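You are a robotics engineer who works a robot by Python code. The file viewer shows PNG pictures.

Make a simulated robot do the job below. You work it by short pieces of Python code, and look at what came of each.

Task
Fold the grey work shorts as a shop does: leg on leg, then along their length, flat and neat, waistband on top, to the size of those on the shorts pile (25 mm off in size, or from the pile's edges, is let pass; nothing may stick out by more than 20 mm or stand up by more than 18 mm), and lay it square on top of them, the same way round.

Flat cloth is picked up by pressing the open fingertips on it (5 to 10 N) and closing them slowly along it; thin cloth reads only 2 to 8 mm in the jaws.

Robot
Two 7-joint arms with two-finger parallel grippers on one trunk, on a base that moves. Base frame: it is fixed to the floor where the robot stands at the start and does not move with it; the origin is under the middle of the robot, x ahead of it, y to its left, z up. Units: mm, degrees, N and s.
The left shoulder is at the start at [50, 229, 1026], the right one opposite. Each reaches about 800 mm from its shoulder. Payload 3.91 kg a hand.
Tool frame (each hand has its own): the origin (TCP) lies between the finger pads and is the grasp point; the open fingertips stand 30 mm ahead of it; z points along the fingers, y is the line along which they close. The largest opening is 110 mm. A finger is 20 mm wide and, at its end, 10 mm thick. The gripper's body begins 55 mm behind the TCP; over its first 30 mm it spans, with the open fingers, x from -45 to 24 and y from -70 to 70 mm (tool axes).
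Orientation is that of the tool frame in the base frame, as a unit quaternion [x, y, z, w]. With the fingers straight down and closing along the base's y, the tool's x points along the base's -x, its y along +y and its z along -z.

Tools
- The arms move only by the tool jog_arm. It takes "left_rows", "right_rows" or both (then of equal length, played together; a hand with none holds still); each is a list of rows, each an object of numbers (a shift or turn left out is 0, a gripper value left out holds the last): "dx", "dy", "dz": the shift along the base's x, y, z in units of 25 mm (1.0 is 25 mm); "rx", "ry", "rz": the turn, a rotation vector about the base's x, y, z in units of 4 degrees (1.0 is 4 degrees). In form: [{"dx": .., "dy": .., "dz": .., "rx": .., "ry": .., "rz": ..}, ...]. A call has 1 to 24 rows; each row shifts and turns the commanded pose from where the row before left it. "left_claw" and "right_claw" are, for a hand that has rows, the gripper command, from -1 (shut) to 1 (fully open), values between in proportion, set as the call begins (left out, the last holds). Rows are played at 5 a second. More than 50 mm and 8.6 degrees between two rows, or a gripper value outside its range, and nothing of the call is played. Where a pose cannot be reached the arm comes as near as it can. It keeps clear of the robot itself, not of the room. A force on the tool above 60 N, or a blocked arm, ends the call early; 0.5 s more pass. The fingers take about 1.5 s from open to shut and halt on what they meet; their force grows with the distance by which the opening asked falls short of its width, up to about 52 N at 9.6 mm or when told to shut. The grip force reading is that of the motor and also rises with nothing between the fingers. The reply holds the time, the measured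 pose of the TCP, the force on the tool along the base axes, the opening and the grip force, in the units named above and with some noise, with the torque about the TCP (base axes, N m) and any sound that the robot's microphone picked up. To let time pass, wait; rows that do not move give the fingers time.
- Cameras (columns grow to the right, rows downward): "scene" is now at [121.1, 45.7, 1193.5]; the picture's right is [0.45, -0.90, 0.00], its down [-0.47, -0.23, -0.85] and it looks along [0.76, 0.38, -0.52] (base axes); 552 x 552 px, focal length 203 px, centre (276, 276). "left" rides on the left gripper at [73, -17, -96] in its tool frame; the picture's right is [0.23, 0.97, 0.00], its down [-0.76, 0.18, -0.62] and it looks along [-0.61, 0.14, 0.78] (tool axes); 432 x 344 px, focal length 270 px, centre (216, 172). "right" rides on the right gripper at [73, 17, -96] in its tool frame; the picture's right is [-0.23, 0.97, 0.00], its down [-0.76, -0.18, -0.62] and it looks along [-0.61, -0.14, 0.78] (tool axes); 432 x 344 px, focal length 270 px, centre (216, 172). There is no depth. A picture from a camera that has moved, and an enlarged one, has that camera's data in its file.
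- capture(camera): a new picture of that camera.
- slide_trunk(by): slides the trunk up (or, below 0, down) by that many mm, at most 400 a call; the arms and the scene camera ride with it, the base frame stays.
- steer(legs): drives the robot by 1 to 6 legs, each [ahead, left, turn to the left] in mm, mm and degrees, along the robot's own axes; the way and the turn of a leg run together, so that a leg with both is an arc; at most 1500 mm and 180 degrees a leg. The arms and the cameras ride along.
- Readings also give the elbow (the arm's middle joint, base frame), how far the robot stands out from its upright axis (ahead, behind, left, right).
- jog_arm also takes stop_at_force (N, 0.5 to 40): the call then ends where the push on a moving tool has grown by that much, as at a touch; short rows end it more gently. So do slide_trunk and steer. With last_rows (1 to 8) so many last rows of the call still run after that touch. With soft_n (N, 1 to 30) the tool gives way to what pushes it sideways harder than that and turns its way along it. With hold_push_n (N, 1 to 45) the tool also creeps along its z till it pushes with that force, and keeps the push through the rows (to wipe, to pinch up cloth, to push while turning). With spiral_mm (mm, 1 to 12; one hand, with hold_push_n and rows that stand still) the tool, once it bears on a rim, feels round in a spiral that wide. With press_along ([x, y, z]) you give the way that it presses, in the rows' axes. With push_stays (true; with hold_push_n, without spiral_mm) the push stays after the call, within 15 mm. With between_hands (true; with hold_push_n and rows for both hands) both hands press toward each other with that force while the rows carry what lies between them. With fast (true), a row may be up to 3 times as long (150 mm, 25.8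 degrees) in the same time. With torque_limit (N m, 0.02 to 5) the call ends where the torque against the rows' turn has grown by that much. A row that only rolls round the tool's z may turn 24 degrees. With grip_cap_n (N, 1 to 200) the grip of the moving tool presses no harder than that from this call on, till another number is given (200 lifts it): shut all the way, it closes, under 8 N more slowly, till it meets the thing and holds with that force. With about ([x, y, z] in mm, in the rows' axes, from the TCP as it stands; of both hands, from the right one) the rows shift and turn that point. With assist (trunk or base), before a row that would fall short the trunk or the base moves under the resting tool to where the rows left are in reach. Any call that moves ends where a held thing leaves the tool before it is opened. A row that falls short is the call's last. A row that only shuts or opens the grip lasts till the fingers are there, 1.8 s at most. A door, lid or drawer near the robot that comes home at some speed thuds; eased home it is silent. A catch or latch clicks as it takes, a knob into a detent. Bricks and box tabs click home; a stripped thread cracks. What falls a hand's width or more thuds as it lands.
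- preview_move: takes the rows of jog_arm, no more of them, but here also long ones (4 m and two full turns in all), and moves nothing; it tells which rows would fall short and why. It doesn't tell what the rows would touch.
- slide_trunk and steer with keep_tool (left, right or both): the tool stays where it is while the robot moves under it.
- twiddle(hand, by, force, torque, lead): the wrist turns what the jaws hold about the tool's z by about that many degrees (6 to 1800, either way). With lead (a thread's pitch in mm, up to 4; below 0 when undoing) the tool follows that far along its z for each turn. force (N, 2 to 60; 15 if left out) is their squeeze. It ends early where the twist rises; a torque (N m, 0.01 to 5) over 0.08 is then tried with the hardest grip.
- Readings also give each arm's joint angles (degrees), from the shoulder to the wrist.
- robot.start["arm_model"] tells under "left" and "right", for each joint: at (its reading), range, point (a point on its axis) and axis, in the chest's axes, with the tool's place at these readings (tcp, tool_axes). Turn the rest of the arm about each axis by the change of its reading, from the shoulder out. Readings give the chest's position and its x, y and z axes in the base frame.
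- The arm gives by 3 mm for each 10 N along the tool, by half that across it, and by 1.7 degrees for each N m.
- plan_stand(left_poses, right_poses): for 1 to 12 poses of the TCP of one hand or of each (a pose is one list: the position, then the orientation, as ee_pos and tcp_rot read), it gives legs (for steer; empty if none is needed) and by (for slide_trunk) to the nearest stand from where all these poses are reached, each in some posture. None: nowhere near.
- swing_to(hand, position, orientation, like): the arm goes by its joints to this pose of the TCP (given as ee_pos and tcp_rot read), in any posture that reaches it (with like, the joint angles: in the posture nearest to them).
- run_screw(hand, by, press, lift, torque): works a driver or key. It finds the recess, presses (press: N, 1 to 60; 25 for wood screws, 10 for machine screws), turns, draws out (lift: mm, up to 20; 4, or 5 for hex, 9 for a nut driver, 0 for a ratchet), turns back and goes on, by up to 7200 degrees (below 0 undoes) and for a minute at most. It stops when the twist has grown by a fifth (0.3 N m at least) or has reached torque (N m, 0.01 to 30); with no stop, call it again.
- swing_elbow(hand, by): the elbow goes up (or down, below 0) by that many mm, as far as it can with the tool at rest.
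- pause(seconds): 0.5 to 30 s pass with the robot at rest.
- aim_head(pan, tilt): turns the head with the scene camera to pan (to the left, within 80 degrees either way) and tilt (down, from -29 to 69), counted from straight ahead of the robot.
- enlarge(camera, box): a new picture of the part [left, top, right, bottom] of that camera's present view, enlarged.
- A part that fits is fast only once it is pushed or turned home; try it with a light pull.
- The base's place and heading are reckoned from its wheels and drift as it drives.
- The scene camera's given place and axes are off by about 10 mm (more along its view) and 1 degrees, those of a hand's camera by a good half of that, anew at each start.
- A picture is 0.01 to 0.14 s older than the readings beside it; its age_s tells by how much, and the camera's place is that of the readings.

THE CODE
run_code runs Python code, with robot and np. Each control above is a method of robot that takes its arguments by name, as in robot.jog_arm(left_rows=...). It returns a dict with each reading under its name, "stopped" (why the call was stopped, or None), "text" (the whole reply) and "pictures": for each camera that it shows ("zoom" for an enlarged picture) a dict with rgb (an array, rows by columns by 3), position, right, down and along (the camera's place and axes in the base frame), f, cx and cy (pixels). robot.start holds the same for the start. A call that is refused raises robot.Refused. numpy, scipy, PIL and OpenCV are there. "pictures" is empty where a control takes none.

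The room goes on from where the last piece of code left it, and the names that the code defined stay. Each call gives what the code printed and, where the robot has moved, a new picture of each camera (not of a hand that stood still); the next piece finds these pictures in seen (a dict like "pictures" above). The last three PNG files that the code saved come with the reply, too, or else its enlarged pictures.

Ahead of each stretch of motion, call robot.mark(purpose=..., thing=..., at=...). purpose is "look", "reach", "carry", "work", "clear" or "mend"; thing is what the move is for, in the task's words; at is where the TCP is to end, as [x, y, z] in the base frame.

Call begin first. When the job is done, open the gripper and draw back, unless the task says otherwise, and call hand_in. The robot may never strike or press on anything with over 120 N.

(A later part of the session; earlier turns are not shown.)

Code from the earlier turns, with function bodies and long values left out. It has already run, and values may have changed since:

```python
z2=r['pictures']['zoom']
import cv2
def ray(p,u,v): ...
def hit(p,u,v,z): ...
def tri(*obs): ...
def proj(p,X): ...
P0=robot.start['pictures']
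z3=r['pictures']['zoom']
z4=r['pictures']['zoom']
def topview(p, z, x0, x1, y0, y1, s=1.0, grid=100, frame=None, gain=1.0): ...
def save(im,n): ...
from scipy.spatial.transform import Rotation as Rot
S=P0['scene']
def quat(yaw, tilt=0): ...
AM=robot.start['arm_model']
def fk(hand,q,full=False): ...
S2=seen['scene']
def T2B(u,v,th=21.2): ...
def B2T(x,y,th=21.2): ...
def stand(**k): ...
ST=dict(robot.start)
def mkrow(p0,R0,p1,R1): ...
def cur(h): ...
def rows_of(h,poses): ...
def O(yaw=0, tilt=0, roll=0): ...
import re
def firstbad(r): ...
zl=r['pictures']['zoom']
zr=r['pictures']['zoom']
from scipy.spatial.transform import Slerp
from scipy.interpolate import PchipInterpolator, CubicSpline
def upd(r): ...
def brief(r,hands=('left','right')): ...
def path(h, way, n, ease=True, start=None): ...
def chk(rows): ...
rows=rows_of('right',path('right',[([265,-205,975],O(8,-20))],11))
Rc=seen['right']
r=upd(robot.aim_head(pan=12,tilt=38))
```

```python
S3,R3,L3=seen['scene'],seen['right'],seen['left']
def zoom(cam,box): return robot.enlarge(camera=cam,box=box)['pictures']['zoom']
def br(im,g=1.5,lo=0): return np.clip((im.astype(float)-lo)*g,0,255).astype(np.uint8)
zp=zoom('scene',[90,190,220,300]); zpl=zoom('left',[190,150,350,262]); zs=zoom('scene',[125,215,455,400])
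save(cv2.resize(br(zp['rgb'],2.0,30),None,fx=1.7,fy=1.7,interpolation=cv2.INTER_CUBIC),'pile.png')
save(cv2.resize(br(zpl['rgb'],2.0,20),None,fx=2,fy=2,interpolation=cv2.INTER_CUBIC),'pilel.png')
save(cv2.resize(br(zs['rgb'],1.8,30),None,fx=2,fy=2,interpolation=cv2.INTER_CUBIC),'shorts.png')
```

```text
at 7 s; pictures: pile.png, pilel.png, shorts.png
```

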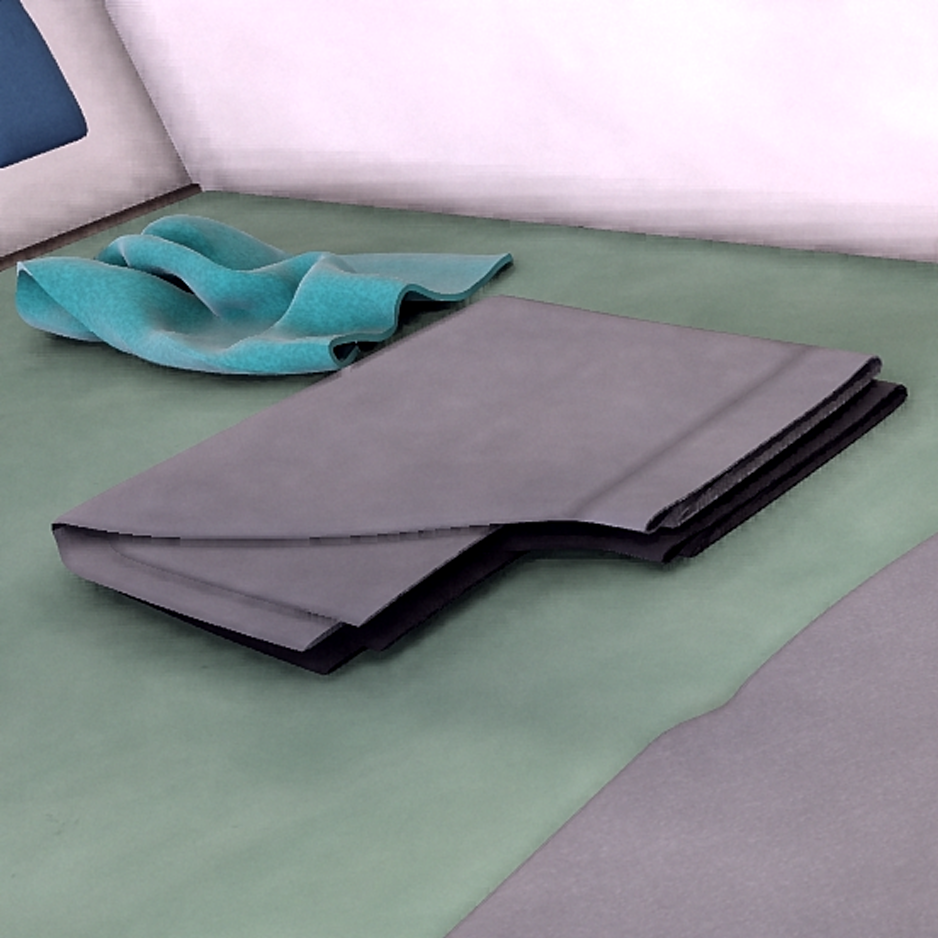

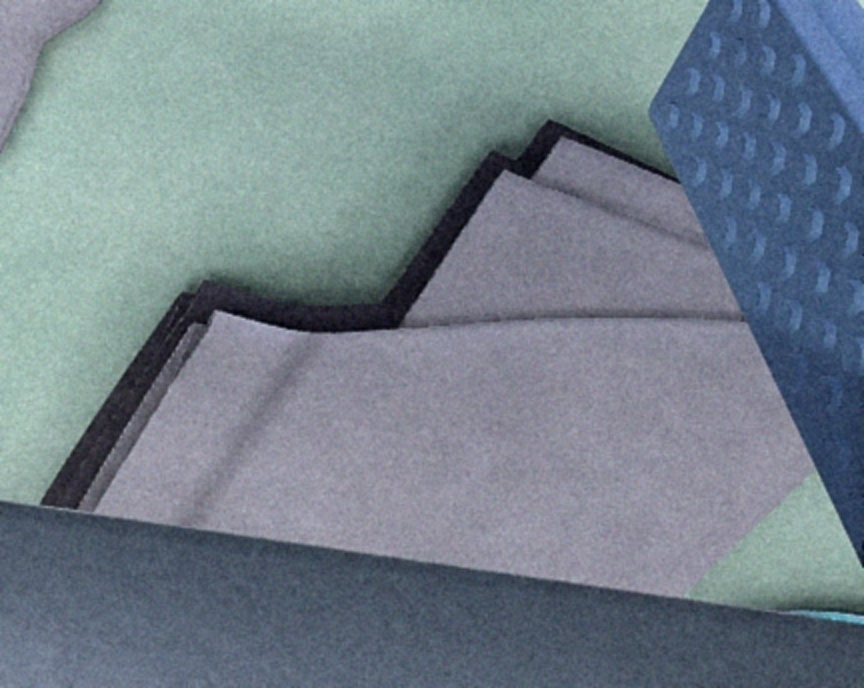

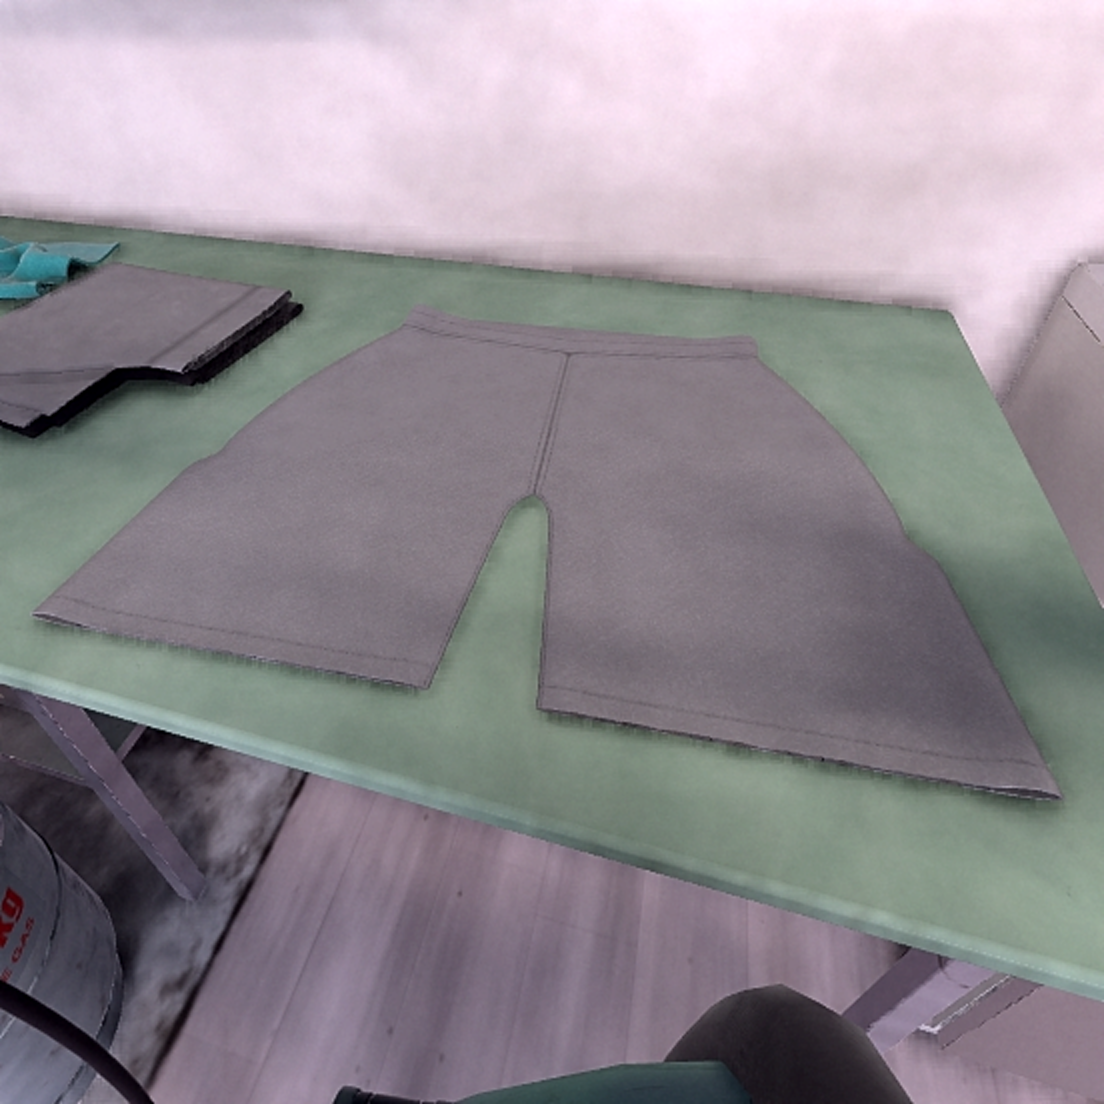

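```python
from scipy.optimize import least_squares
R0=P0['right']
# observations: (picture, camera name, stand index, landmark, u, v, sigma px)
OBS=[]
def add(p,cam,st,d,sc=1,sg=1.5):
    for k,(u,v) in d.items(): OBS.append((p,cam,st,k,u/sc,v/sc,sg))
add(zs,'scene',1,dict(LH=(33,614),LHi=(430,688),RHi=(538,708),RH=(1061,797),CR=(535,494),RW=(753,337),LW=(416,306),TF=(950,311)),2,1)
add(S3,'scene',1,dict(TN=(520,455)),1,1.5)
add(zp,'scene',1,dict(pA=(646,530),pB=(497,524),pC=(358,627),pD=(303,651),pE=(52,525),pF=(494,296),pG=(878,358),qD=(325,673),qC=(382,651),qA=(668,560),qG=(905,388)),1.7,2.5)
add(zpl,'left',1,dict(pA=(214,311),pB=(399,327),pC=(503,170),pD=(562,137),qD=(549,120),qC=(492,151),qA=(204,280)),2,1.5)
add(L3,'left',1,dict(LH=(244,49)),1,1)
add(R3,'right',1,dict(RH=(220,191),TN=(151,117)),1,1.5)
add(z2,'scene',0,dict(LH=(46,339),RH=(455,341),TN=(518,387),TF=(463,207)),1,1.5)
add(z4,'scene',0,dict(LHi=(92,403),RHi=(193,403),CR=(198,266),RW=(428,129),LW=(82,126)),1,2)
add(z3,'scene',0,dict(pA=(374,290),pB=(290,293),pC=(227,336),pD=(197,349),pE=(40,311),pF=(277,203),pG=(490,214),qD=(208,361),qG=(505,229),LH=(238,487)),1,2.5)
add(zl,'left',0,dict(LH=(422,118),LHi=(237,145),RHi=(193,152),RH=(32,179),CR=(228,229)),1,1.5)
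add(zr,'right',0,dict(RH=(239,200),TN=(133,168)),1,2.5)
add(S2,'scene',0,dict(RH=(228,200),RHi=(119,229),LHi=(88,240),CR=(106,193),TN=(262,212),TF=(213,123),RW=(160,142)),1,1.5)
names=sorted({o[3] for o in OBS}); flat=['LH','LHi','RHi','RH','CR','RW','LW','TF','TN']
def corr(p,c,b=None,piv=None):
    # c: 3 shifts (cam axes), 3 turns (deg); b: base error dx,dy,dth about piv
    M=np.array([p['right'],p['down'],p['along']],float).T
    pos=np.array(p['position'],float)+M@c[:3]; M=M@Rot.from_rotvec(np.radians(c[3:6])).as_matrix()
    if b is not None:
        Rz=Rot.from_euler('z',b[2],degrees=True).as_matrix();pv=np.r_[piv[:2],0]
        pos=Rz@(pos-pv)+pv+np.r_[b[:2],0];M=Rz@M
    q=dict(p);q.update(position=pos,right=M[:,0],down=M[:,1],along=M[:,2]);return q
CI={'scene':0,'left':6,'right':12}
def unpack(x):
    X=x[22:].reshape(-1,3);return dict(zip(names,X))
def res(x):
    X=unpack(x);out=[]
    for p,cam,st,k,u,v,sg in OBS:
        q=corr(p,x[CI[cam]:CI[cam]+6],x[18:21] if st==0 else None,np.zeros(2))
        out+=list((proj(q,X[k])-[u,v])/sg)
    out+=list(x[:6]/[6,6,10,.7,.7,.7])+list(x[6:12]/[4,4,6,.5,.5,.5])+list(x[12:18]/[4,4,6,.5,.5,.5])+list(x[18:21]/[8,8,1])
    for k in flat: out.append((X[k][2]-x[21]-(0 if k[0]=='T' else 3))/1.5)
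    for k in names:
        if k[0]=='p' and k in('pE','pF','pG'): out.append((X[k][2]-X['pA'][2])/3)
    return np.array(out)
x0=np.r_[np.zeros(21),812,np.concatenate([hit(*[ (o[0],o[4],o[5]) for o in OBS if o[3]==k][0],820) for k in names])]
sol=least_squares(res,x0,loss='soft_l1');x=sol.x
print('rms',np.sqrt(np.mean(sol.fun**2)),'table',x[21]);print(x[:6],x[6:12],x[12:18],x[18:21])
LM=unpack(x)
for k in names: print(k,np.round(LM[k],0),np.round(B2T(*LM[k][:2])))
CAL={c:x[i:i+6].copy() for c,i in CI.items()}
```

```text
rms 0.5036544731593589 table 808.5229234652171
[-8.58   0.352 -2.795 -0.052  0.012  0.949] [-0.173  2.345  3.773 -0.284  0.347 -0.208] [-1.459 -0.331 -0.498  0.007 -0.206  0.042] [12.62   1.59   0.711]
CR [664. 516. 811.] [805. 241.]
LH [364. 722. 813.] [600. 542.]
LHi [480. 468. 811.] [617. 262.]
LW [864. 829. 812.] [1106.  460.]
RH [628. 153. 812.] [641. -85.]
RHi [509. 406. 811.] [621. 194.]
RW [1020.  467.  812.] [1120.   67.]
TF [1221.  300.  808.] [1247. -162.]
TN [577.  55. 808.] [ 558. -157.]
pA [592. 890. 831.] [874. 616.]
pB [553. 949. 833.] [858. 685.]
pC [478. 925. 829.] [780. 690.]
pD [457. 933. 825.] [764. 705.]
pE [ 432. 1125.  831.] [810. 893.]
pF [ 697. 1209.  831.] [1087.  875.]
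pG [775. 949. 831.] [1065.  605.]
qA [595. 888. 813.] [876. 613.]
qC [482. 928. 812.] [785. 691.]
qD [460. 935. 810.] [767. 705.]
qG [778. 936. 815.] [1064.  591.]
at 7 s; pictures: none, as the robot has not moved
```

```python
def C(p,cam): return corr(p,CAL[cam])
S3c,L3c,R3c=C(S3,'scene'),C(L3,'left'),C(R3,'right')
TH=21.2
X,e=tri((S3c,15,390),(L3c,419,5));print('valve',X,B2T(*X[:2]),e)
for z in (0,100,200,300,400,500):
    print(z,[np.round(B2T(*hit(S3c,*q,z)[:2])).tolist() for q in [(161,435),(150,470),(110,497),(180,500),(178,485),(150,455),(50,405)]],[np.round(B2T(*hit(L3c,*q,z)[:2])).tolist() for q in [(283,2),(300,28),(360,58)]])
print('leg',B2T(*hit(S3c,182,412,0)[:2]))
a=topview(C(zs,'scene'),811,500,1300,-200,700,1,frame=(0,0,TH),gain=1.4,grid=50)
save(a,'top.png')
a=topview(C(zp,'scene'),831,700,1150,550,1000,2,frame=(0,0,TH),gain=1.4,grid=50)
save(a,'pile.png')
save(topview(S3c,0,-100,1100,-300,1400,.5,frame=(0,0,TH),gain=1.4,grid=100),'floor.png')
```

```text
valve [115.895 961.215 644.127] [np.float64(455.6508496800647), np.float64(854.2535114857452)] [10.5, 10.5]
0 [[539.0, 771.0], [424.0, 732.0], [316.0, 828.0], [382.0, 553.0], [416.0, 587.0], [465.0, 768.0], [495.0, 1431.0]] [[564.0, 761.0], [625.0, 868.0], [650.0, 1174.0]]
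100 [[528.0, 718.0], [422.0, 683.0], [323.0, 771.0], [384.0, 519.0], [415.0, 550.0], [459.0, 716.0], [487.0, 1323.0]] [[560.0, 738.0], [616.0, 836.0], [639.0, 1117.0]]
200 [[516.0, 666.0], [420.0, 633.0], [330.0, 714.0], [386.0, 485.0], [414.0, 513.0], [454.0, 663.0], [479.0, 1215.0]] [[556.0, 714.0], [607.0, 803.0], [628.0, 1060.0]]
300 [[504.0, 613.0], [418.0, 584.0], [338.0, 657.0], [387.0, 451.0], [412.0, 476.0], [449.0, 611.0], [471.0, 1106.0]] [[552.0, 690.0], [598.0, 771.0], [617.0, 1002.0]]
400 [[493.0, 561.0], [416.0, 535.0], [345.0, 599.0], [389.0, 417.0], [411.0, 439.0], [443.0, 559.0], [463.0, 998.0]] [[548.0, 667.0], [589.0, 739.0], [606.0, 945.0]]
500 [[481.0, 508.0], [414.0, 486.0], [352.0, 542.0], [390.0, 383.0], [410.0, 402.0], [438.0, 507.0], [455.0, 890.0]] [[544.0, 643.0], [580.0, 706.0], [595.0, 887.0]]
leg [np.float64(648.4119515631473), np.float64(732.63534479891)]
at 7 s; pictures: top.png, pile.png, floor.png
```

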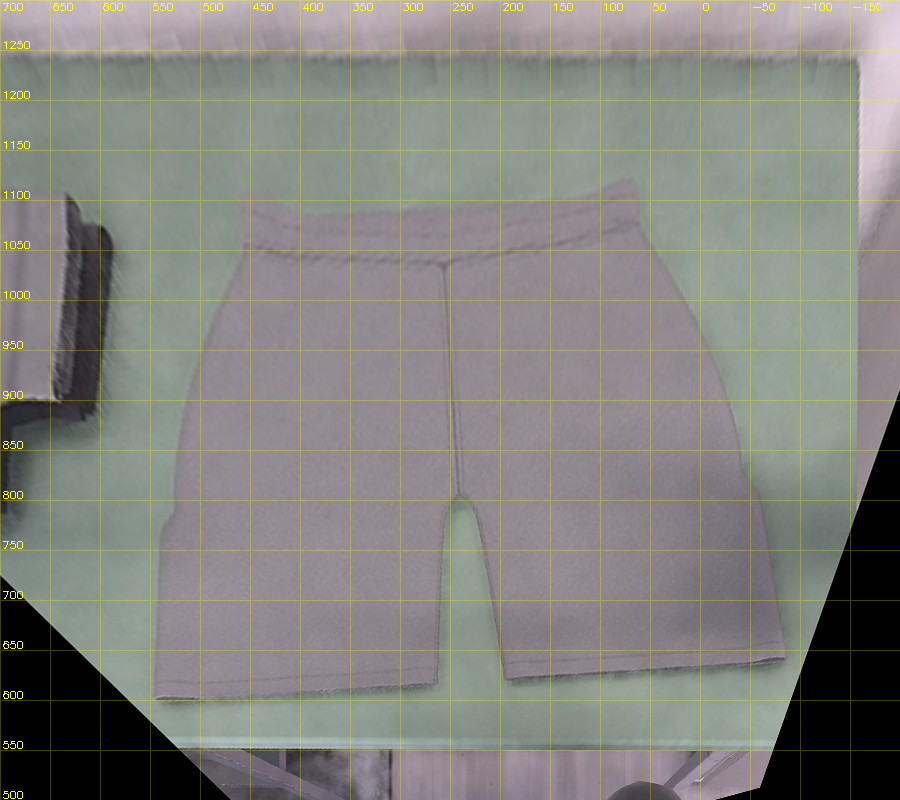

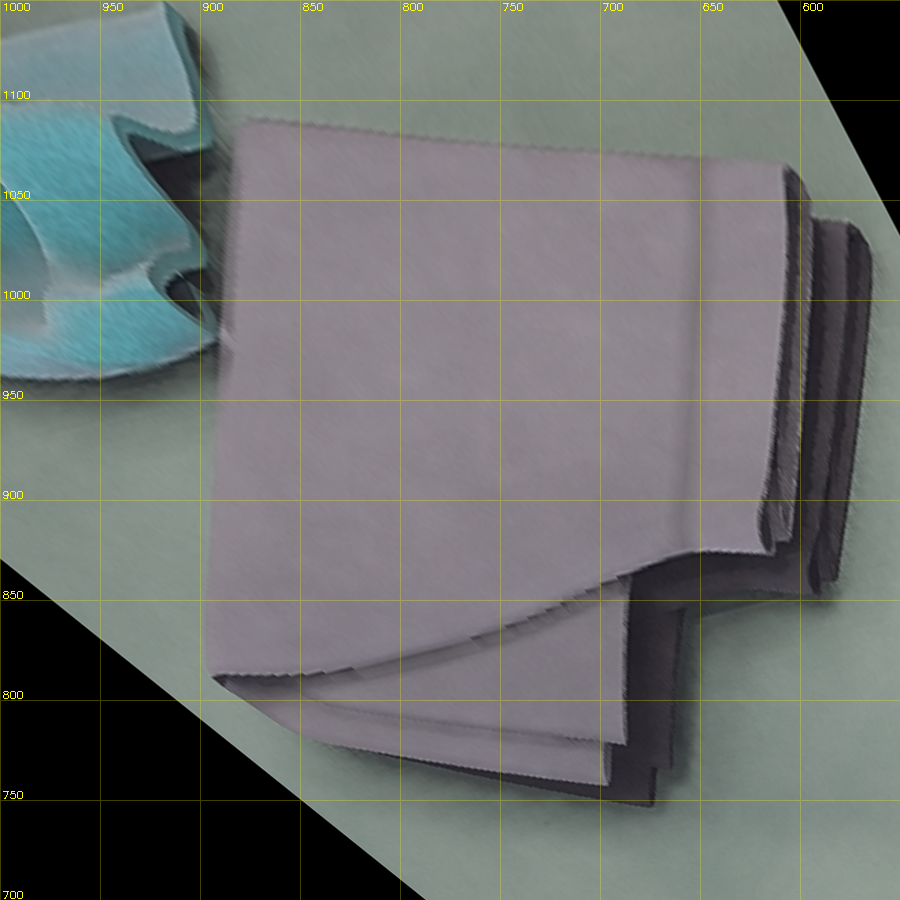

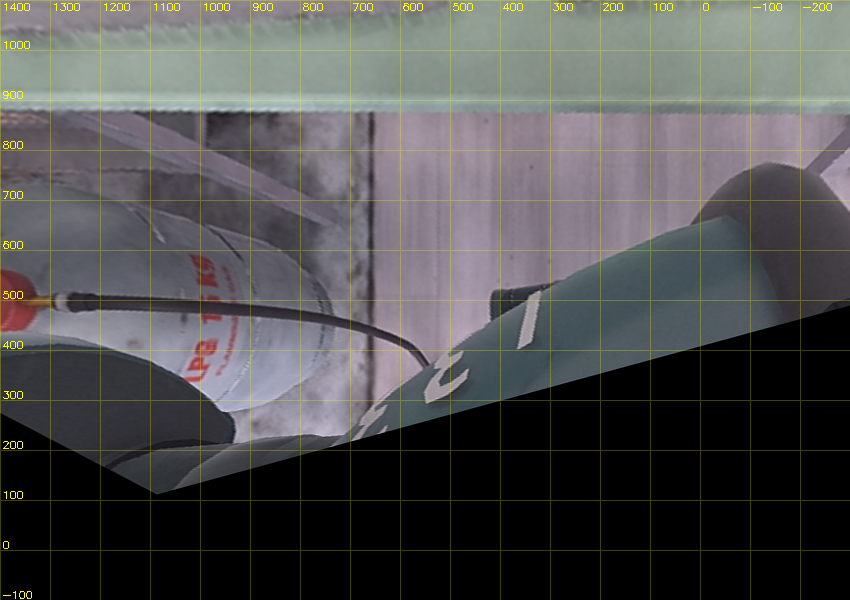

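```python
robot.mark(purpose="reach",thing="grey work shorts",at=[660,203,975])
r=upd(robot.steer(legs=[[128,14,0]]));brief(r);print(B2T(*r['robot x, y, heading'][:2]))
SO=np.array(T2B(619,228));SH=25.25
def S2B(s,t,z=None,o=None,h=None):
    o=SO if o is None else o;h=SH if h is None else h
    c,sn=np.cos(np.radians(h)),np.sin(np.radians(h));p=[o[0]+c*s-sn*t,o[1]+sn*s+c*t]
    return np.array(p+([z] if z is not None else []))
def B2S(p):
    c,sn=np.cos(np.radians(SH)),np.sin(np.radians(SH));d=np.array(p[:2])-SO
    return np.round(np.r_[c*d[0]+sn*d[1],-sn*d[0]+c*d[1],p[2:]],1)
print(B2S(r['robot x, y, heading'][:2]))
def tcp_for(tip,R):
    # TCP for which the lowest corner of the fingertips' middle is at tip
    M=R.as_matrix();sx=-np.sign(M[2,0]) if abs(M[2,0])>0.05 else 0
    return np.array(tip)-M[:,2]*30-M[:,0]*10*sx
for tilt,yaw in ((30,0),(35,0),(40,0),(35,-10),(40,-10)):
    RL=O(SH+yaw,tilt);pL=tcp_for(S2B(465,-165,811),RL)
    rows=rows_of('left',path('left',[(pL+[0,0,70],RL),(pL,RL)],22))
    print(tilt,yaw,chk(rows),robot.preview_move(left_rows=rows)['text'])
```

```text
t 9.0 stopped None base [328.9, 272.3, 25.0] chest z 1025.9
  left [477.2, 735.1, 1130.1] [-0.218, 0.976, -0.001, -0.002] F [-0.1, 0.1, -0.2] M [-0.01, 0.0, -0.01] open 110.0 gf 0.0 q [5.7, 135.4, 17.4, 99.7, 139.8, -100.5, 19.8]
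  right [659.6, 200.1, 974.8] [-0.28, 0.944, -0.049, -0.168] F [0.2, 0.0, -0.4] M [0.0, 0.02, 0.0] open 63.4 gf 0.0 q [132.7, 53.7, -110.7, 126.7, -44.2, 97.8, -119.4]
[np.float64(405.11166865313567), np.float64(134.93344997098382)]
[-219.9  -77.7]
30 0 (np.float64(46.85594284131672), np.float64(1.968346392955583)) left hand would fall short: row 7, 8, 9, 10, 11, 12, 13, 14, 15 (row 7: joint 2 at its end (1 is at the shoulder); short by 48.0 mm and 2.0 degrees; no clear posture reaches the last pose from here; it does with the base 100.0 mm ahead and 0.0 to the left; it does with the tool turned by [13.0, -27.0, 0.0] degrees about the base axes; with assist the robot looks for a place from which the rows are in reach)
35 0 (np.float64(46.73638648019692), np.float64(2.294216304857687)) left hand would fall short: row 7, 8, 9, 10, 11, 12, 13, 14, 15 (row 7: joint 2 at its end (1 is at the shoulder); short by 43.0 mm and 2.0 degrees; another posture of the arm reaches the last pose; with assist the robot looks for a place from which the rows are in reach)
40 0 (np.float64(46.62222241445383), np.float64(2.6201736360167023)) left hand would fall short: row 7, 8, 9, 10, 11, 12, 13, 14, 15 (row 7: joint 2 at its end (1 is at the shoulder); short by 38.0 mm and 2.0 degrees; another posture of the arm reaches the last pose; with assist the robot looks for a place from which the rows are in reach)
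35 -10 (np.float64(46.649809361184), np.float64(2.3808648492759494)) left hand would fall short: row 7, 8, 9, 10, 11, 12, 13, 14 (row 7: joint 2 at its end (1 is at the shoulder); short by 40.0 mm and 2.0 degrees; another posture of the arm reaches the last pose; with assist the robot looks for a place from which the rows are in reach)
40 -10 (np.float64(46.51030447472044), np.float64(2.695860163554504)) left hand would fall short: row 7, 8, 9, 10, 11, 12, 13, 14 (row 7: joint 2 at its end (1 is at the shoulder); short by 34.0 mm and 2.0 degrees; another posture of the arm reaches the last pose; with assist the robot looks for a place from which the rows are in reach)
at 9 s; pictures: scene, right, left
```

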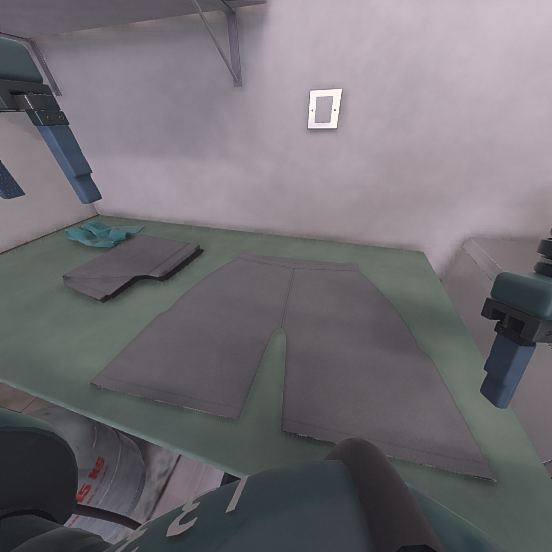

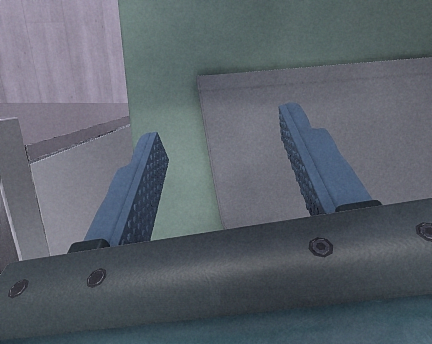

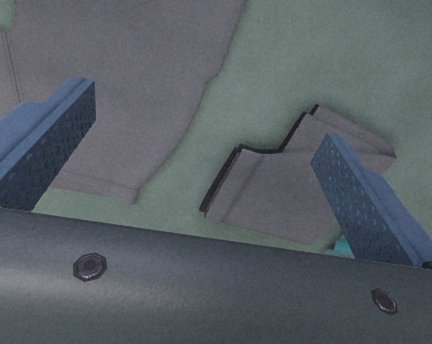

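```python
S4,R4,L4=seen['scene'],seen['right'],seen['left']
zl4=zoom('left',[190,90,410,265]);zr4=zoom('right',[150,30,330,173])
def chest(st=None):
    st=st or ST;return np.array(st['chest position'],float),Rot.from_euler('z',st['robot x, y, heading'][2],degrees=True)
def ik(h,p,R,q0,ch=None,w=0.02):
    c,Rc_=ch or chest();pl=Rc_.inv().apply(np.array(p)-c);Rl=(Rc_.inv()*R).as_matrix()
    rg=np.array(AM[h]['range']);q0=np.clip(q0,rg[:,0]+.5,rg[:,1]-.5)
    def f(q):
        P,T=fk(h,q);return np.r_[P-pl,np.degrees(Rot.from_matrix(T@Rl.T).as_rotvec())*4,(q-q0)*w]
    s=least_squares(f,q0,bounds=(rg[:,0],rg[:,1]),max_nfev=60)
    return s.x,np.linalg.norm(s.fun[:6])
def margin(h,q):
    rg=np.array(AM[h]['range']);return np.minimum(q-rg[:,0],rg[:,1]-q).min()
def sols(h,p,R,ch=None,n=25,seed=0):
    rg=np.array(AM[h]['range']);g=np.random.default_rng(seed);out=[]
    for i in range(n):
        q,e=ik(h,p,R,g.uniform(rg[:,0],rg[:,1]),ch,w=0.002)
        if e<1: out.append(q)
    return sorted(out,key=lambda q:-margin(h,q))
np.set_printoptions(precision=1)
for tilt,yaw in ((38,0),(38,-10),(45,-5)):
    RL=O(SH+yaw,tilt);pL=tcp_for(S2B(465,-165,811),RL)
    print(tilt,yaw)
    for q in sols('left',pL,RL)[:8]: print('  ',q,round(margin('left',q),1),fk('left',q,True)[2][3])
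```

```text
38 0
   [  86.9  -15.1  -92.6   34.3 -121.8   63.5 -121.8] 7.9 [343.7 129.2 -17. ]
   [ 83.3 -15.2 -82.2  34.3  47.8 -66.4  55.8] 7.8 [342.3 128.6 -31.5]
   [  82.9  -15.3  -80.9   34.3 -133.5   66.7 -124.5] 7.7 [342.  128.3 -33.4]
   [ 81.6 -15.5 -77.   34.3  42.8 -67.6  54.5] 7.5 [341.  127.4 -38.5]
   [  77.8  -16.8  -65.3   34.3 -148.7   70.  -128.9] 6.2 [336.7 122.2 -53.6]
   [ 77.2 -17.  -63.4  34.3  29.4 -70.3  50.5] 6.0 [335.9 121.2 -55.8]
   [  96.   -17.7 -120.8   34.3  -92.9   54.4 -118.5] 5.3 [339.6 118.4  20.3]
   [  97.   -18.3 -124.1   34.3  -89.2   53.3 -118.5] 4.7 [338.3 116.   24.2]
38 -10
   [  88.5   -9.8  -96.1   41.3 -115.2   58.  -129.2] 13.2 [352.  156.8 -10.4]
   [  81.8  -10.   -79.5   41.3 -130.8   63.7 -133.4] 13.0 [349.3 155.7 -39.4]
   [ 81.  -10.2 -77.4  41.3  47.2 -64.3  45.9] 12.8 [348.6 155.1 -43. ]
   [  80.2  -10.4  -75.5   41.3 -134.6   64.9 -134.7] 12.6 [347.9 154.2 -46.3]
   [ 75.4 -12.2 -62.7  41.3  33.5 -68.2  40.9] 10.8 [341.9 146.3 -66.6]
   [  97.1  -12.4 -118.6   41.3  -92.8   49.1 -126.5] 10.6 [347.9 145.2  27.2]
   [  98.8  -13.4 -123.5   41.3  -87.6   47.1 -126.5] 9.6 [345.9 140.9  34.5]
   [ 72.5 -13.9 -54.4  41.3  25.7 -69.9  37.7] 9.1 [336.8 138.8 -78.2]
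45 -5
   [  81.5   -7.9  -85.1   48.9 -138.8   63.2 -118.5] 15.1 [351.2 166.8 -43.4]
   [ 81.2  -7.9 -84.4  48.9  40.6 -63.5  61.2] 15.1 [351.  166.7 -44.9]
   [  88.    -8.1  -98.8   48.9 -126.8   58.3 -113.2] 14.9 [353.8 165.8 -13.6]
   [  79.3   -8.1  -80.5   48.9 -142.8   64.7 -120.4] 14.9 [349.4 165.6 -53.4]
   [  96.3  -10.7 -116.8   48.9 -110.6   50.5 -108. ] 12.3 [350.4 153.8  24.1]
   [ 71.1 -10.8 -62.6  48.9  21.4 -69.   51.2] 12.2 [337.9 153.3 -88.9]
   [  96.7  -10.9 -117.8   48.9 -109.7   50.1 -107.8] 12.1 [350.  152.9  25.9]
   [ 69.4 -11.8 -58.6  48.9  17.7 -69.7  49.2] 11.2 [334.4 148.9 -96. ]
at 9 s; pictures: 114_zoom.png, 115_zoom.png
```

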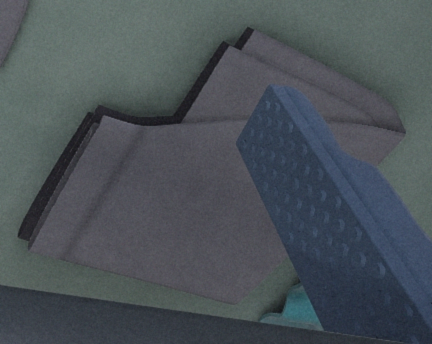

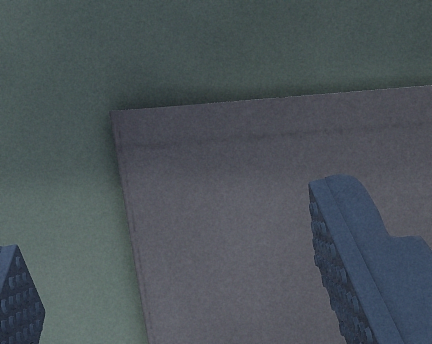

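```python
RL=O(SH-5,38);pL=tcp_for(S2B(465,-165,811),RL)
qg,e=ik('left',pL+[0,0,100],RL,np.array([105,-10,-110,40,70,-70,55.]));print(qg,e)
q0=np.array(ST['left_joint angles']);c,Rc_=chest()
for s in np.linspace(0,1,11):
    P,T,pts=fk('left',q0+(qg-q0)*s,True);W=c+Rc_.apply(P);E=c+Rc_.apply(pts[3])
    print(round(s,1),np.round(B2T(*W[:2])),round(W[2]),'elbow',np.round(B2T(*E[:2])),round(E[2]),T[:,2])
R4c=C(zr4,'right');print('RH',B2S(hit(R4c,111,111,811)),B2S(hit(R4c,147,343,811)),B2S(hit(R4c,431,85,811)))
L4c=C(zl4,'left')
for k,q in dict(A=(101,116),B=(185,123),C=(227,47),D=(252,32),E=(405,132),F=(238,303),G=(28,251)).items(): print(k,np.round(B2T(*hit(L4c,*q,831)[:2])),np.round(B2T(*LM['p'+k][:2])))
print('LW',B2S(hit(C(L4,'left'),134,204,812)))
```

```text
[ 101.1  -13.2 -100.6   36.6   78.6  -64.6   50.4] 0.004073361312411195
0.0 [711. 513.] 1131 elbow [426. 580.] 1252 [-0. -0. -1.]
0.1 [720. 599.] 1106 elbow [404. 631.] 1185 [ 0.2 -0.2 -1. ]
0.2 [741. 658.] 1046 elbow [408. 665.] 1108 [ 0.3 -0.4 -0.9]
0.3 [784. 674.] 966 elbow [440. 678.] 1035 [ 0.3 -0.5 -0.8]
0.4 [845. 643.] 890 elbow [495. 670.] 977 [ 0.3 -0.6 -0.7]
0.5 [914. 570.] 834 elbow [564. 641.] 942 [ 0.2 -0.6 -0.7]
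0.6 [976. 471.] 806 elbow [636. 593.] 934 [ 0.2 -0.6 -0.8]
0.7 [1022.  365.] 805 elbow [697. 530.] 951 [ 0.1 -0.5 -0.8]
0.8 [1054.  265.] 828 elbow [739. 457.] 988 [ 0.2 -0.4 -0.9]
0.9 [1075.  178.] 872 elbow [754. 377.] 1035 [ 0.4 -0.2 -0.9]
1.0 [1084.   96.] 941 elbow [742. 297.] 1080 [ 0.6 -0.1 -0.8]
RH [   3.4 -315.8  811. ] [ 104.5 -309.7  811. ] [   4.3 -189.1  811. ]
A [878. 614.] [874. 616.]
B [863. 689.] [858. 685.]
C [785. 688.] [780. 690.]
D [767. 700.] [764. 705.]
E [811. 885.] [810. 893.]
F [1082.  870.] [1087.  875.]
G [1069.  601.] [1065.  605.]
LW [487.9 187.6 812. ]
at 9 s; pictures: none, as the robot has not moved
```

```python
robot.mark(purpose="reach",thing="waist corner of the grey work shorts",at=np.round(pL).tolist())
try:
    r=upd(robot.swing_to(hand='left',position=(pL+[0,0,100]).tolist(),orientation=RL.as_quat().tolist(),like=qg.tolist()));brief(r)
except robot.Refused as e: print('refused',e)
```

```text
t 14.6 stopped None base [329.3, 272.6, 25.0] chest z 1025.7
  left [976.1, 482.0, 941.1] [-0.167, 0.93, 0.058, 0.321] F [0.4, 0.7, -0.2] M [-0.1, 0.1, -0.07] open 110.0 gf 0.1 q [99.6, -13.1, -96.3, 36.3, 74.0, -66.3, 50.0]
  right [660.1, 200.3, 975.1] [-0.28, 0.944, -0.049, -0.168] F [0.0, 0.1, -0.5] M [-0.02, 0.01, 0.0] open 63.4 gf 0.1 q [132.7, 53.7, -110.7, 126.6, -44.2, 97.9, -119.4]
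at 15 s; pictures: scene, left
```

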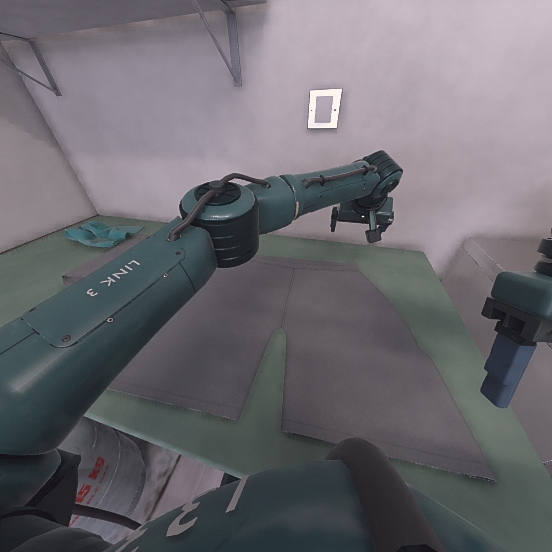

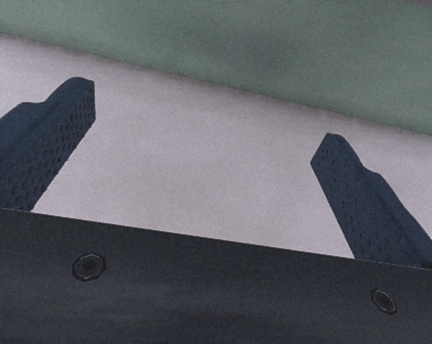

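```python
def claw(mm): return float(np.clip(mm/55-1,-1,1))
def move(l=None,r=None,n=10,lc=None,rc=None,ease=True,pre=True,**k):
    a={}
    if l is not None: a['left_rows']=rows_of('left',path('left',l,n,ease))
    if r is not None: a['right_rows']=rows_of('right',path('right',r,n,ease))
    if pre:
        t=robot.preview_move(**a)['text']
        if 'fall short' in t: print('NOT RUN',t);return None
    if lc is not None: a['left_claw']=claw(lc)
    if rc is not None: a['right_claw']=claw(rc)
    res_=upd(robot.jog_arm(**a,**k));brief(res_,[h for h,w in(('left',l),('right',r)) if w is not None]);return res_
RR=O(SH+5,-18);pR=tcp_for(S2B(32,-283,811),RR)
pL=tcp_for(S2B(463,-168,811),RL)
robot.mark(purpose="reach",thing="right waist and hem corners of the grey work shorts",at=np.round(pR).tolist())
r=move(l=[(pL+[0,0,22],RL)],r=[(pR+[0,0,22],RR)],n=8,lc=50,rc=50)
```

```text
t 16.5 stopped None base [329.3, 272.6, 25.0] chest z 1026.1
  left [974.8, 478.6, 862.5] [-0.167, 0.93, 0.058, 0.321] F [0.3, 1.0, -0.1] M [-0.12, 0.1, -0.09] open 50.2 gf 0.0 q [92.0, -12.2, -99.2, 39.6, 67.9, -61.0, 56.0]
  right [643.8, 194.5, 863.8] [-0.259, 0.953, -0.04, -0.154] F [0.0, 0.2, -0.5] M [-0.03, 0.01, 0.0] open 50.5 gf 0.0 q [121.7, 55.8, -120.1, 137.2, -62.9, 82.1, -113.4]
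  >> ["left joints allow a turn about the tool's z of: [230.0, -120.0]", "right joints allow a turn about the tool's z of: [290.0, -60.0]"]
at 17 s; pictures: scene, right, left
```

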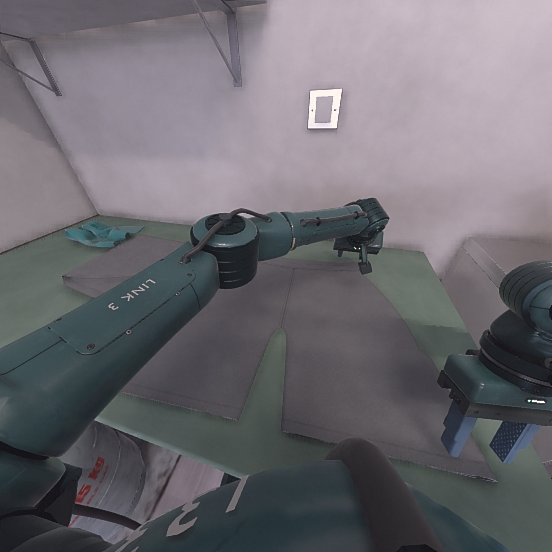

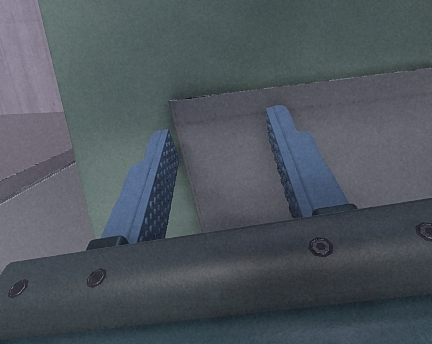

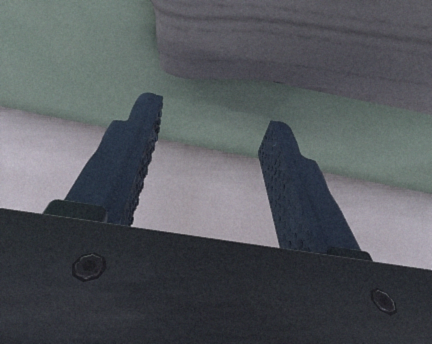

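```python
def finger_pts(h,op=None):
    p,R=cur(h);op=ST[h+'_opening'] if op is None else op
    return [p+R.apply([x,sy*(op/2+d),30]) for sy in(-1,1) for x,d in((-10,0),(10,0),(10,10),(-10,10))]
def overlay(pic,h,zl=None,sc=2,g=1.6,pts=()):
    im=cv2.resize(br(pic['rgb'],g),None,fx=sc,fy=sc,interpolation=cv2.INTER_CUBIC)
    if h:
        F=np.array(finger_pts(h))
        for k in(0,4):
            cv2.polylines(im,[np.round(proj(pic,F[k:k+4])*sc).astype(np.int32)],True,(255,255,0),1)
            if zl is not None:
                G=F[k:k+4].copy();G[:,2]=zl;cv2.polylines(im,[np.round(proj(pic,G)*sc).astype(np.int32)],True,(255,0,0),1)
    for P in pts: cv2.circle(im,tuple(np.round(proj(pic,P)*sc).astype(int)),3,(0,255,0),-1)
    return im
Lc,Rc=C(seen['left'],'left'),C(seen['right'],'right')
save(overlay(Lc,'left',811,g=2),'l.png');save(overlay(Rc,'right',811,g=2),'r.png')
print('RW',[B2S(hit(Lc,*q,813)) for q in [(161,72),(155,30),(152,0),(430,112)]])
print('RH',[B2S(hit(Rc,*q,811)) for q in [(168,100),(198,232),(430,69)]])
```

```text
RW [array([ 467.1, -201. ,  813. ]), array([ 436.5, -200.6,  813. ]), array([ 421.3, -200. ,  813. ]), array([457.3, -56.1, 813. ])]
RH [array([   1.9, -314.9,  811. ]), array([  96.4, -310.8,  811. ]), array([   3.4, -166.5,  811. ])]
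at 17 s; pictures: l.png, r.png
```

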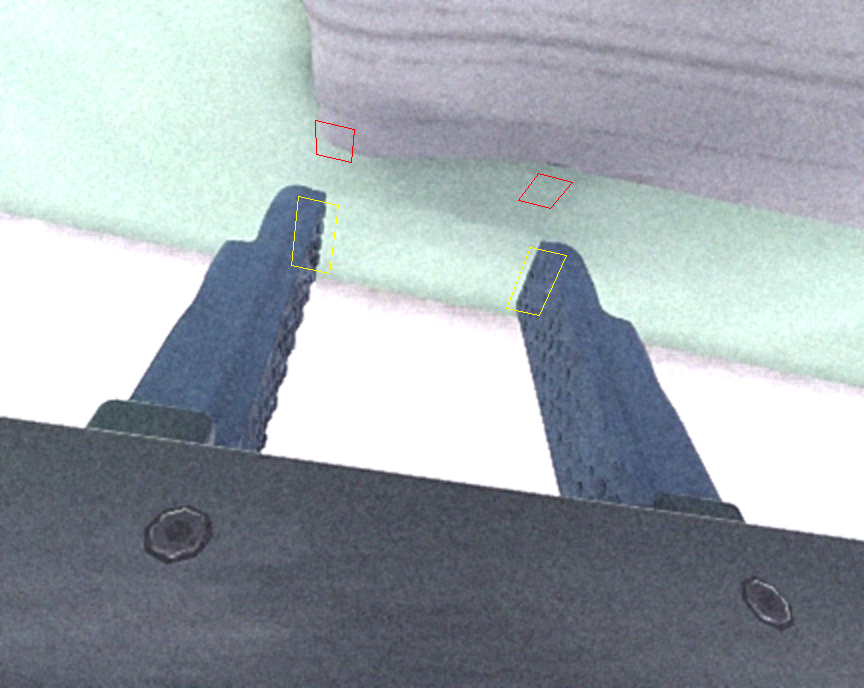

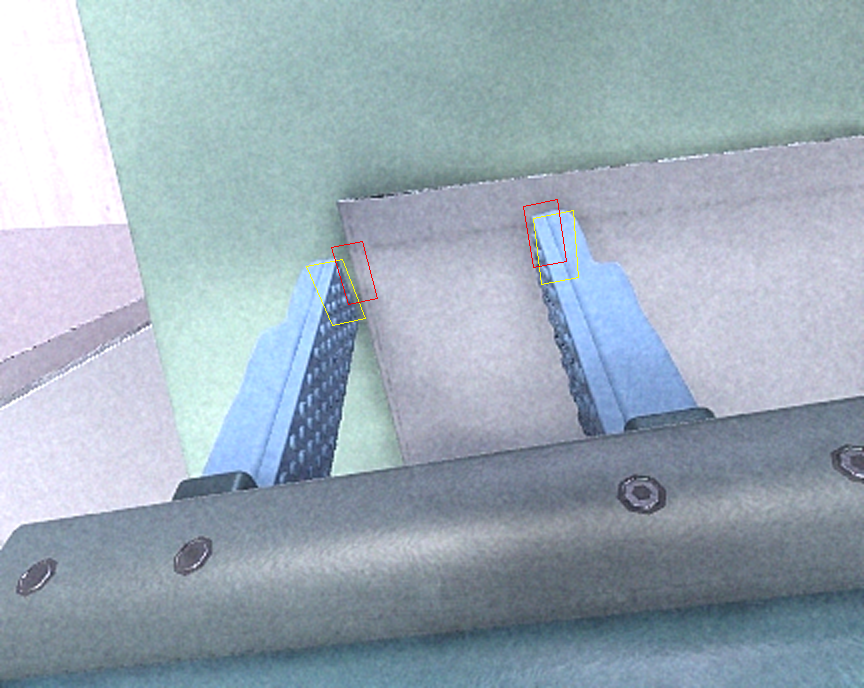

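```python
def sh(ds=0,dt=0,dz=0,h=None):
    h=SH if h is None else h
    c,sn=np.cos(np.radians(h)),np.sin(np.radians(h));return np.array([c*ds-sn*dt,sn*ds+c*dt,dz])
def row(d,w=(0,0,0)): return dict(dx=float(d[0]/25),dy=float(d[1]/25),dz=float(d[2]/25),rx=float(w[0]/4),ry=float(w[1]/4),rz=float(w[2]/4))
Z=row([0,0,0])
r=upd(robot.jog_arm(left_rows=[row(sh(-7,0,0)),row(sh(-6,0,0))]+[Z]*10,right_rows=[row(sh(0,1,0))]+[Z]*11,hold_push_n=7,press_along=[0,0,-1]));brief(r)
def tip(h):
    p,R=cur(h);M=R.as_matrix();sx=-np.sign(M[2,0]) if abs(M[2,0])>0.05 else 0
    return p+M[:,2]*30+M[:,0]*10*sx
print(B2S(tip('left')),B2S(tip('right')))
```

```text
t 19.3 stopped None base [329.3, 272.6, 25.0] chest z 1026.2
  left [963.4, 472.7, 830.0] [-0.167, 0.93, 0.059, 0.323] F [-0.4, 0.9, 5.4] M [-0.05, 0.09, -0.07] open 50.1 gf 0.1 q [89.3, -10.1, -100.9, 45.3, 63.7, -60.0, 61.8]
  right [642.9, 195.1, 838.4] [-0.26, 0.953, -0.04, -0.153] F [0.2, 0.2, -0.2] M [-0.03, 0.02, -0.01] open 50.5 gf 0.1 q [117.7, 55.1, -122.0, 137.3, -67.9, 79.1, -112.6]
  >> ["left joints allow a turn about the tool's z of: [230.0, -120.0]", "right joints allow a turn about the tool's z of: [290.0, -60.0]"]
[ 450.2 -168.   800.3] [  31.3 -281.4  806.8]
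at 19 s; pictures: scene, right, left
```

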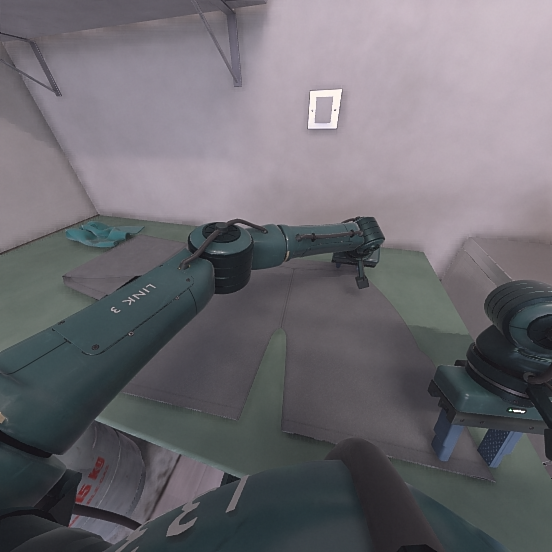

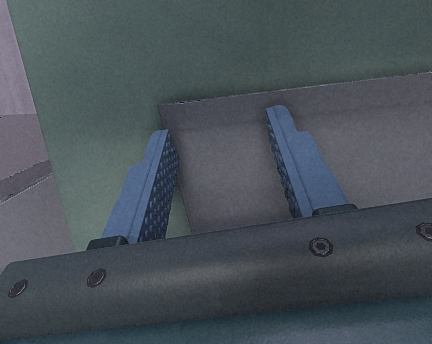

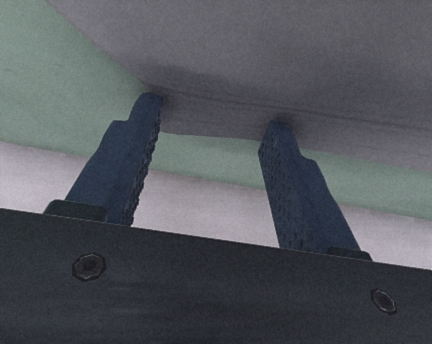

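```python
r=upd(robot.jog_arm(left_rows=[Z]*6,right_rows=[row(sh(0,-1,-3))]+[Z]*5,hold_push_n=7,press_along=[0,0,-1]));brief(r)
print(B2S(tip('left')),B2S(tip('right')))
save(overlay(C(zoom('left',[110,40,330,215]),'left'),None,g=2.2),'l.png');save(overlay(C(zoom('right',[110,60,330,235]),'right'),None,g=2),'r.png')
```

```text
t 20.7 stopped None base [329.3, 272.6, 25.0] chest z 1026.1
  left [963.2, 472.7, 829.9] [-0.166, 0.93, 0.059, 0.323] F [0.3, 0.8, 6.7] M [-0.03, 0.07, -0.07] open 50.1 gf 0.1 q [89.3, -10.2, -101.0, 45.3, 63.5, -59.9, 61.9]
  right [643.4, 194.6, 835.4] [-0.26, 0.953, -0.038, -0.154] F [-1.2, 1.6, 6.0] M [0.03, 0.01, 0.0] open 50.5 gf 0.1 q [117.1, 55.4, -122.2, 137.3, -68.6, 78.9, -112.8]
  >> ["left joints allow a turn about the tool's z of: [230.0, -120.0]", "right joints allow a turn about the tool's z of: [290.0, -60.0]"]
[ 450.  -167.9  800.2] [  31.5 -281.9  803.8]
at 21 s; pictures: scene, right, l.png, r.png
```

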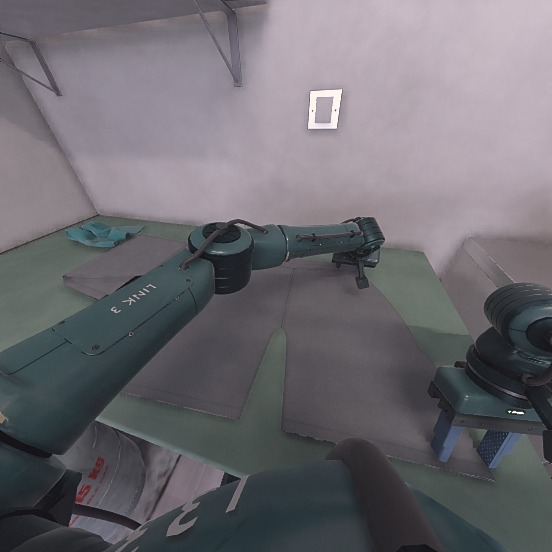

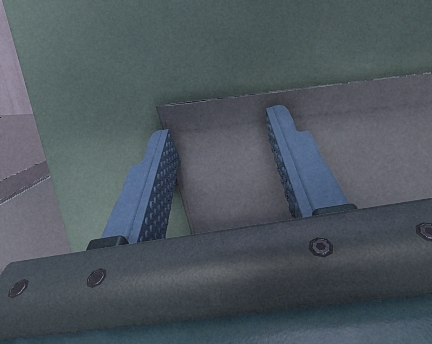

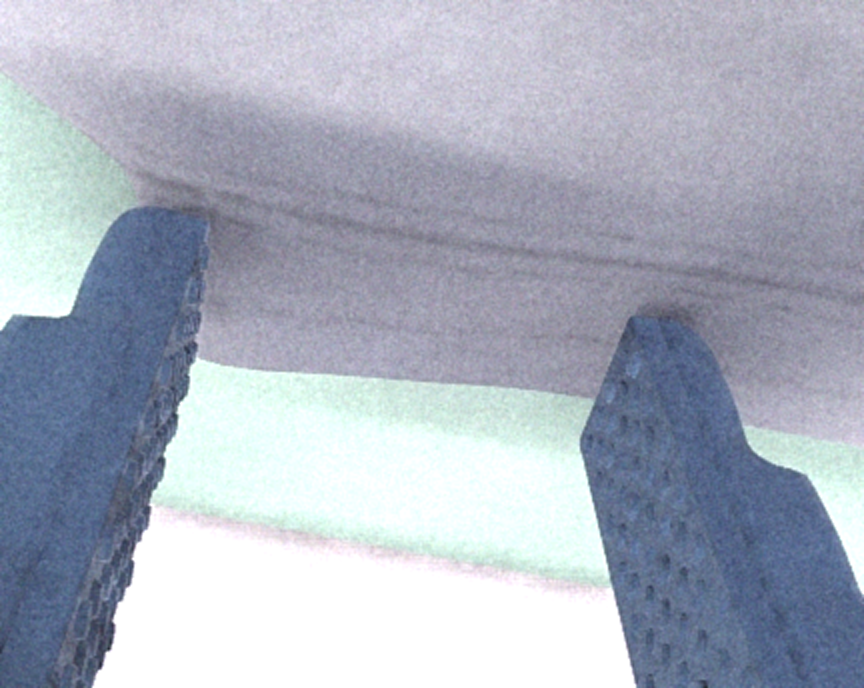

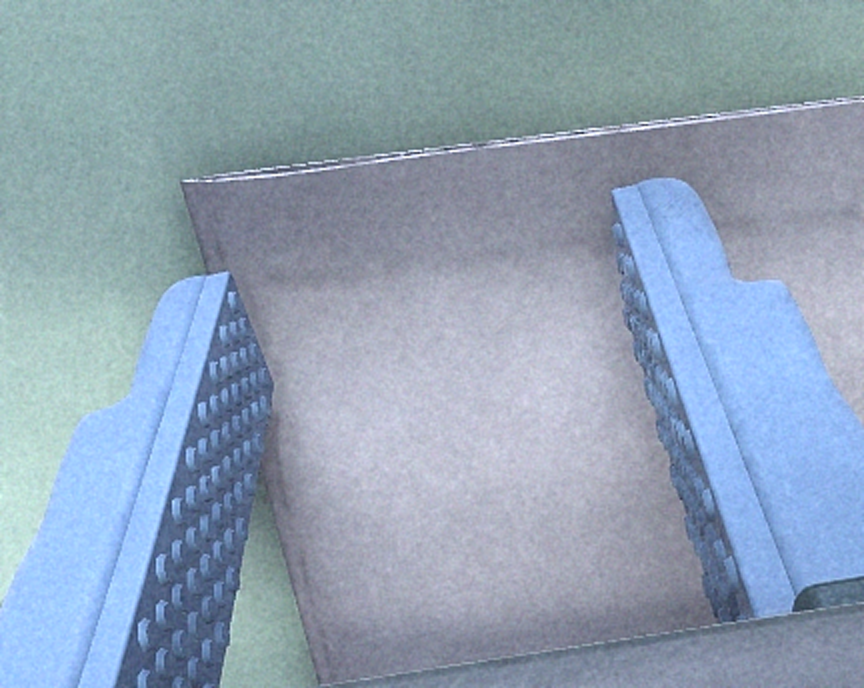

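```python
st=[row(sh(0,5,0))]*2+[Z]
r=upd(robot.jog_arm(left_rows=st,right_rows=st,left_claw=claw(28),right_claw=claw(28),hold_push_n=7,press_along=[0,0,-1]));brief(r)
def hz(g=2):
    save(overlay(C(zoom('left',[110,40,330,215]),'left'),None,g=g),'l.png');save(overlay(C(zoom('right',[110,60,330,235]),'right'),None,g=g),'r.png')
hz()
```

```text
t 21.5 stopped None base [329.4, 272.5, 25.0] chest z 1026.1
  left [959.5, 480.6, 829.8] [-0.164, 0.93, 0.057, 0.324] F [-0.1, -0.8, 6.9] M [-0.12, 0.07, -0.15] open 28.5 gf 1.3 q [89.5, -7.9, -100.8, 48.3, 63.1, -59.8, 62.4]
  right [639.7, 201.8, 835.3] [-0.257, 0.954, -0.041, -0.151] F [-0.1, -1.4, 5.7] M [-0.05, -0.03, 0.0] open 28.1 gf 1.1 q [116.5, 53.2, -121.3, 137.2, -68.3, 78.1, -110.7]
  >> ["left joints allow a turn about the tool's z of: [230.0, -140.0]", "right joints allow a turn about the tool's z of: [290.0, -60.0]"]
at 22 s; pictures: scene, right, left, l.png, r.png
```

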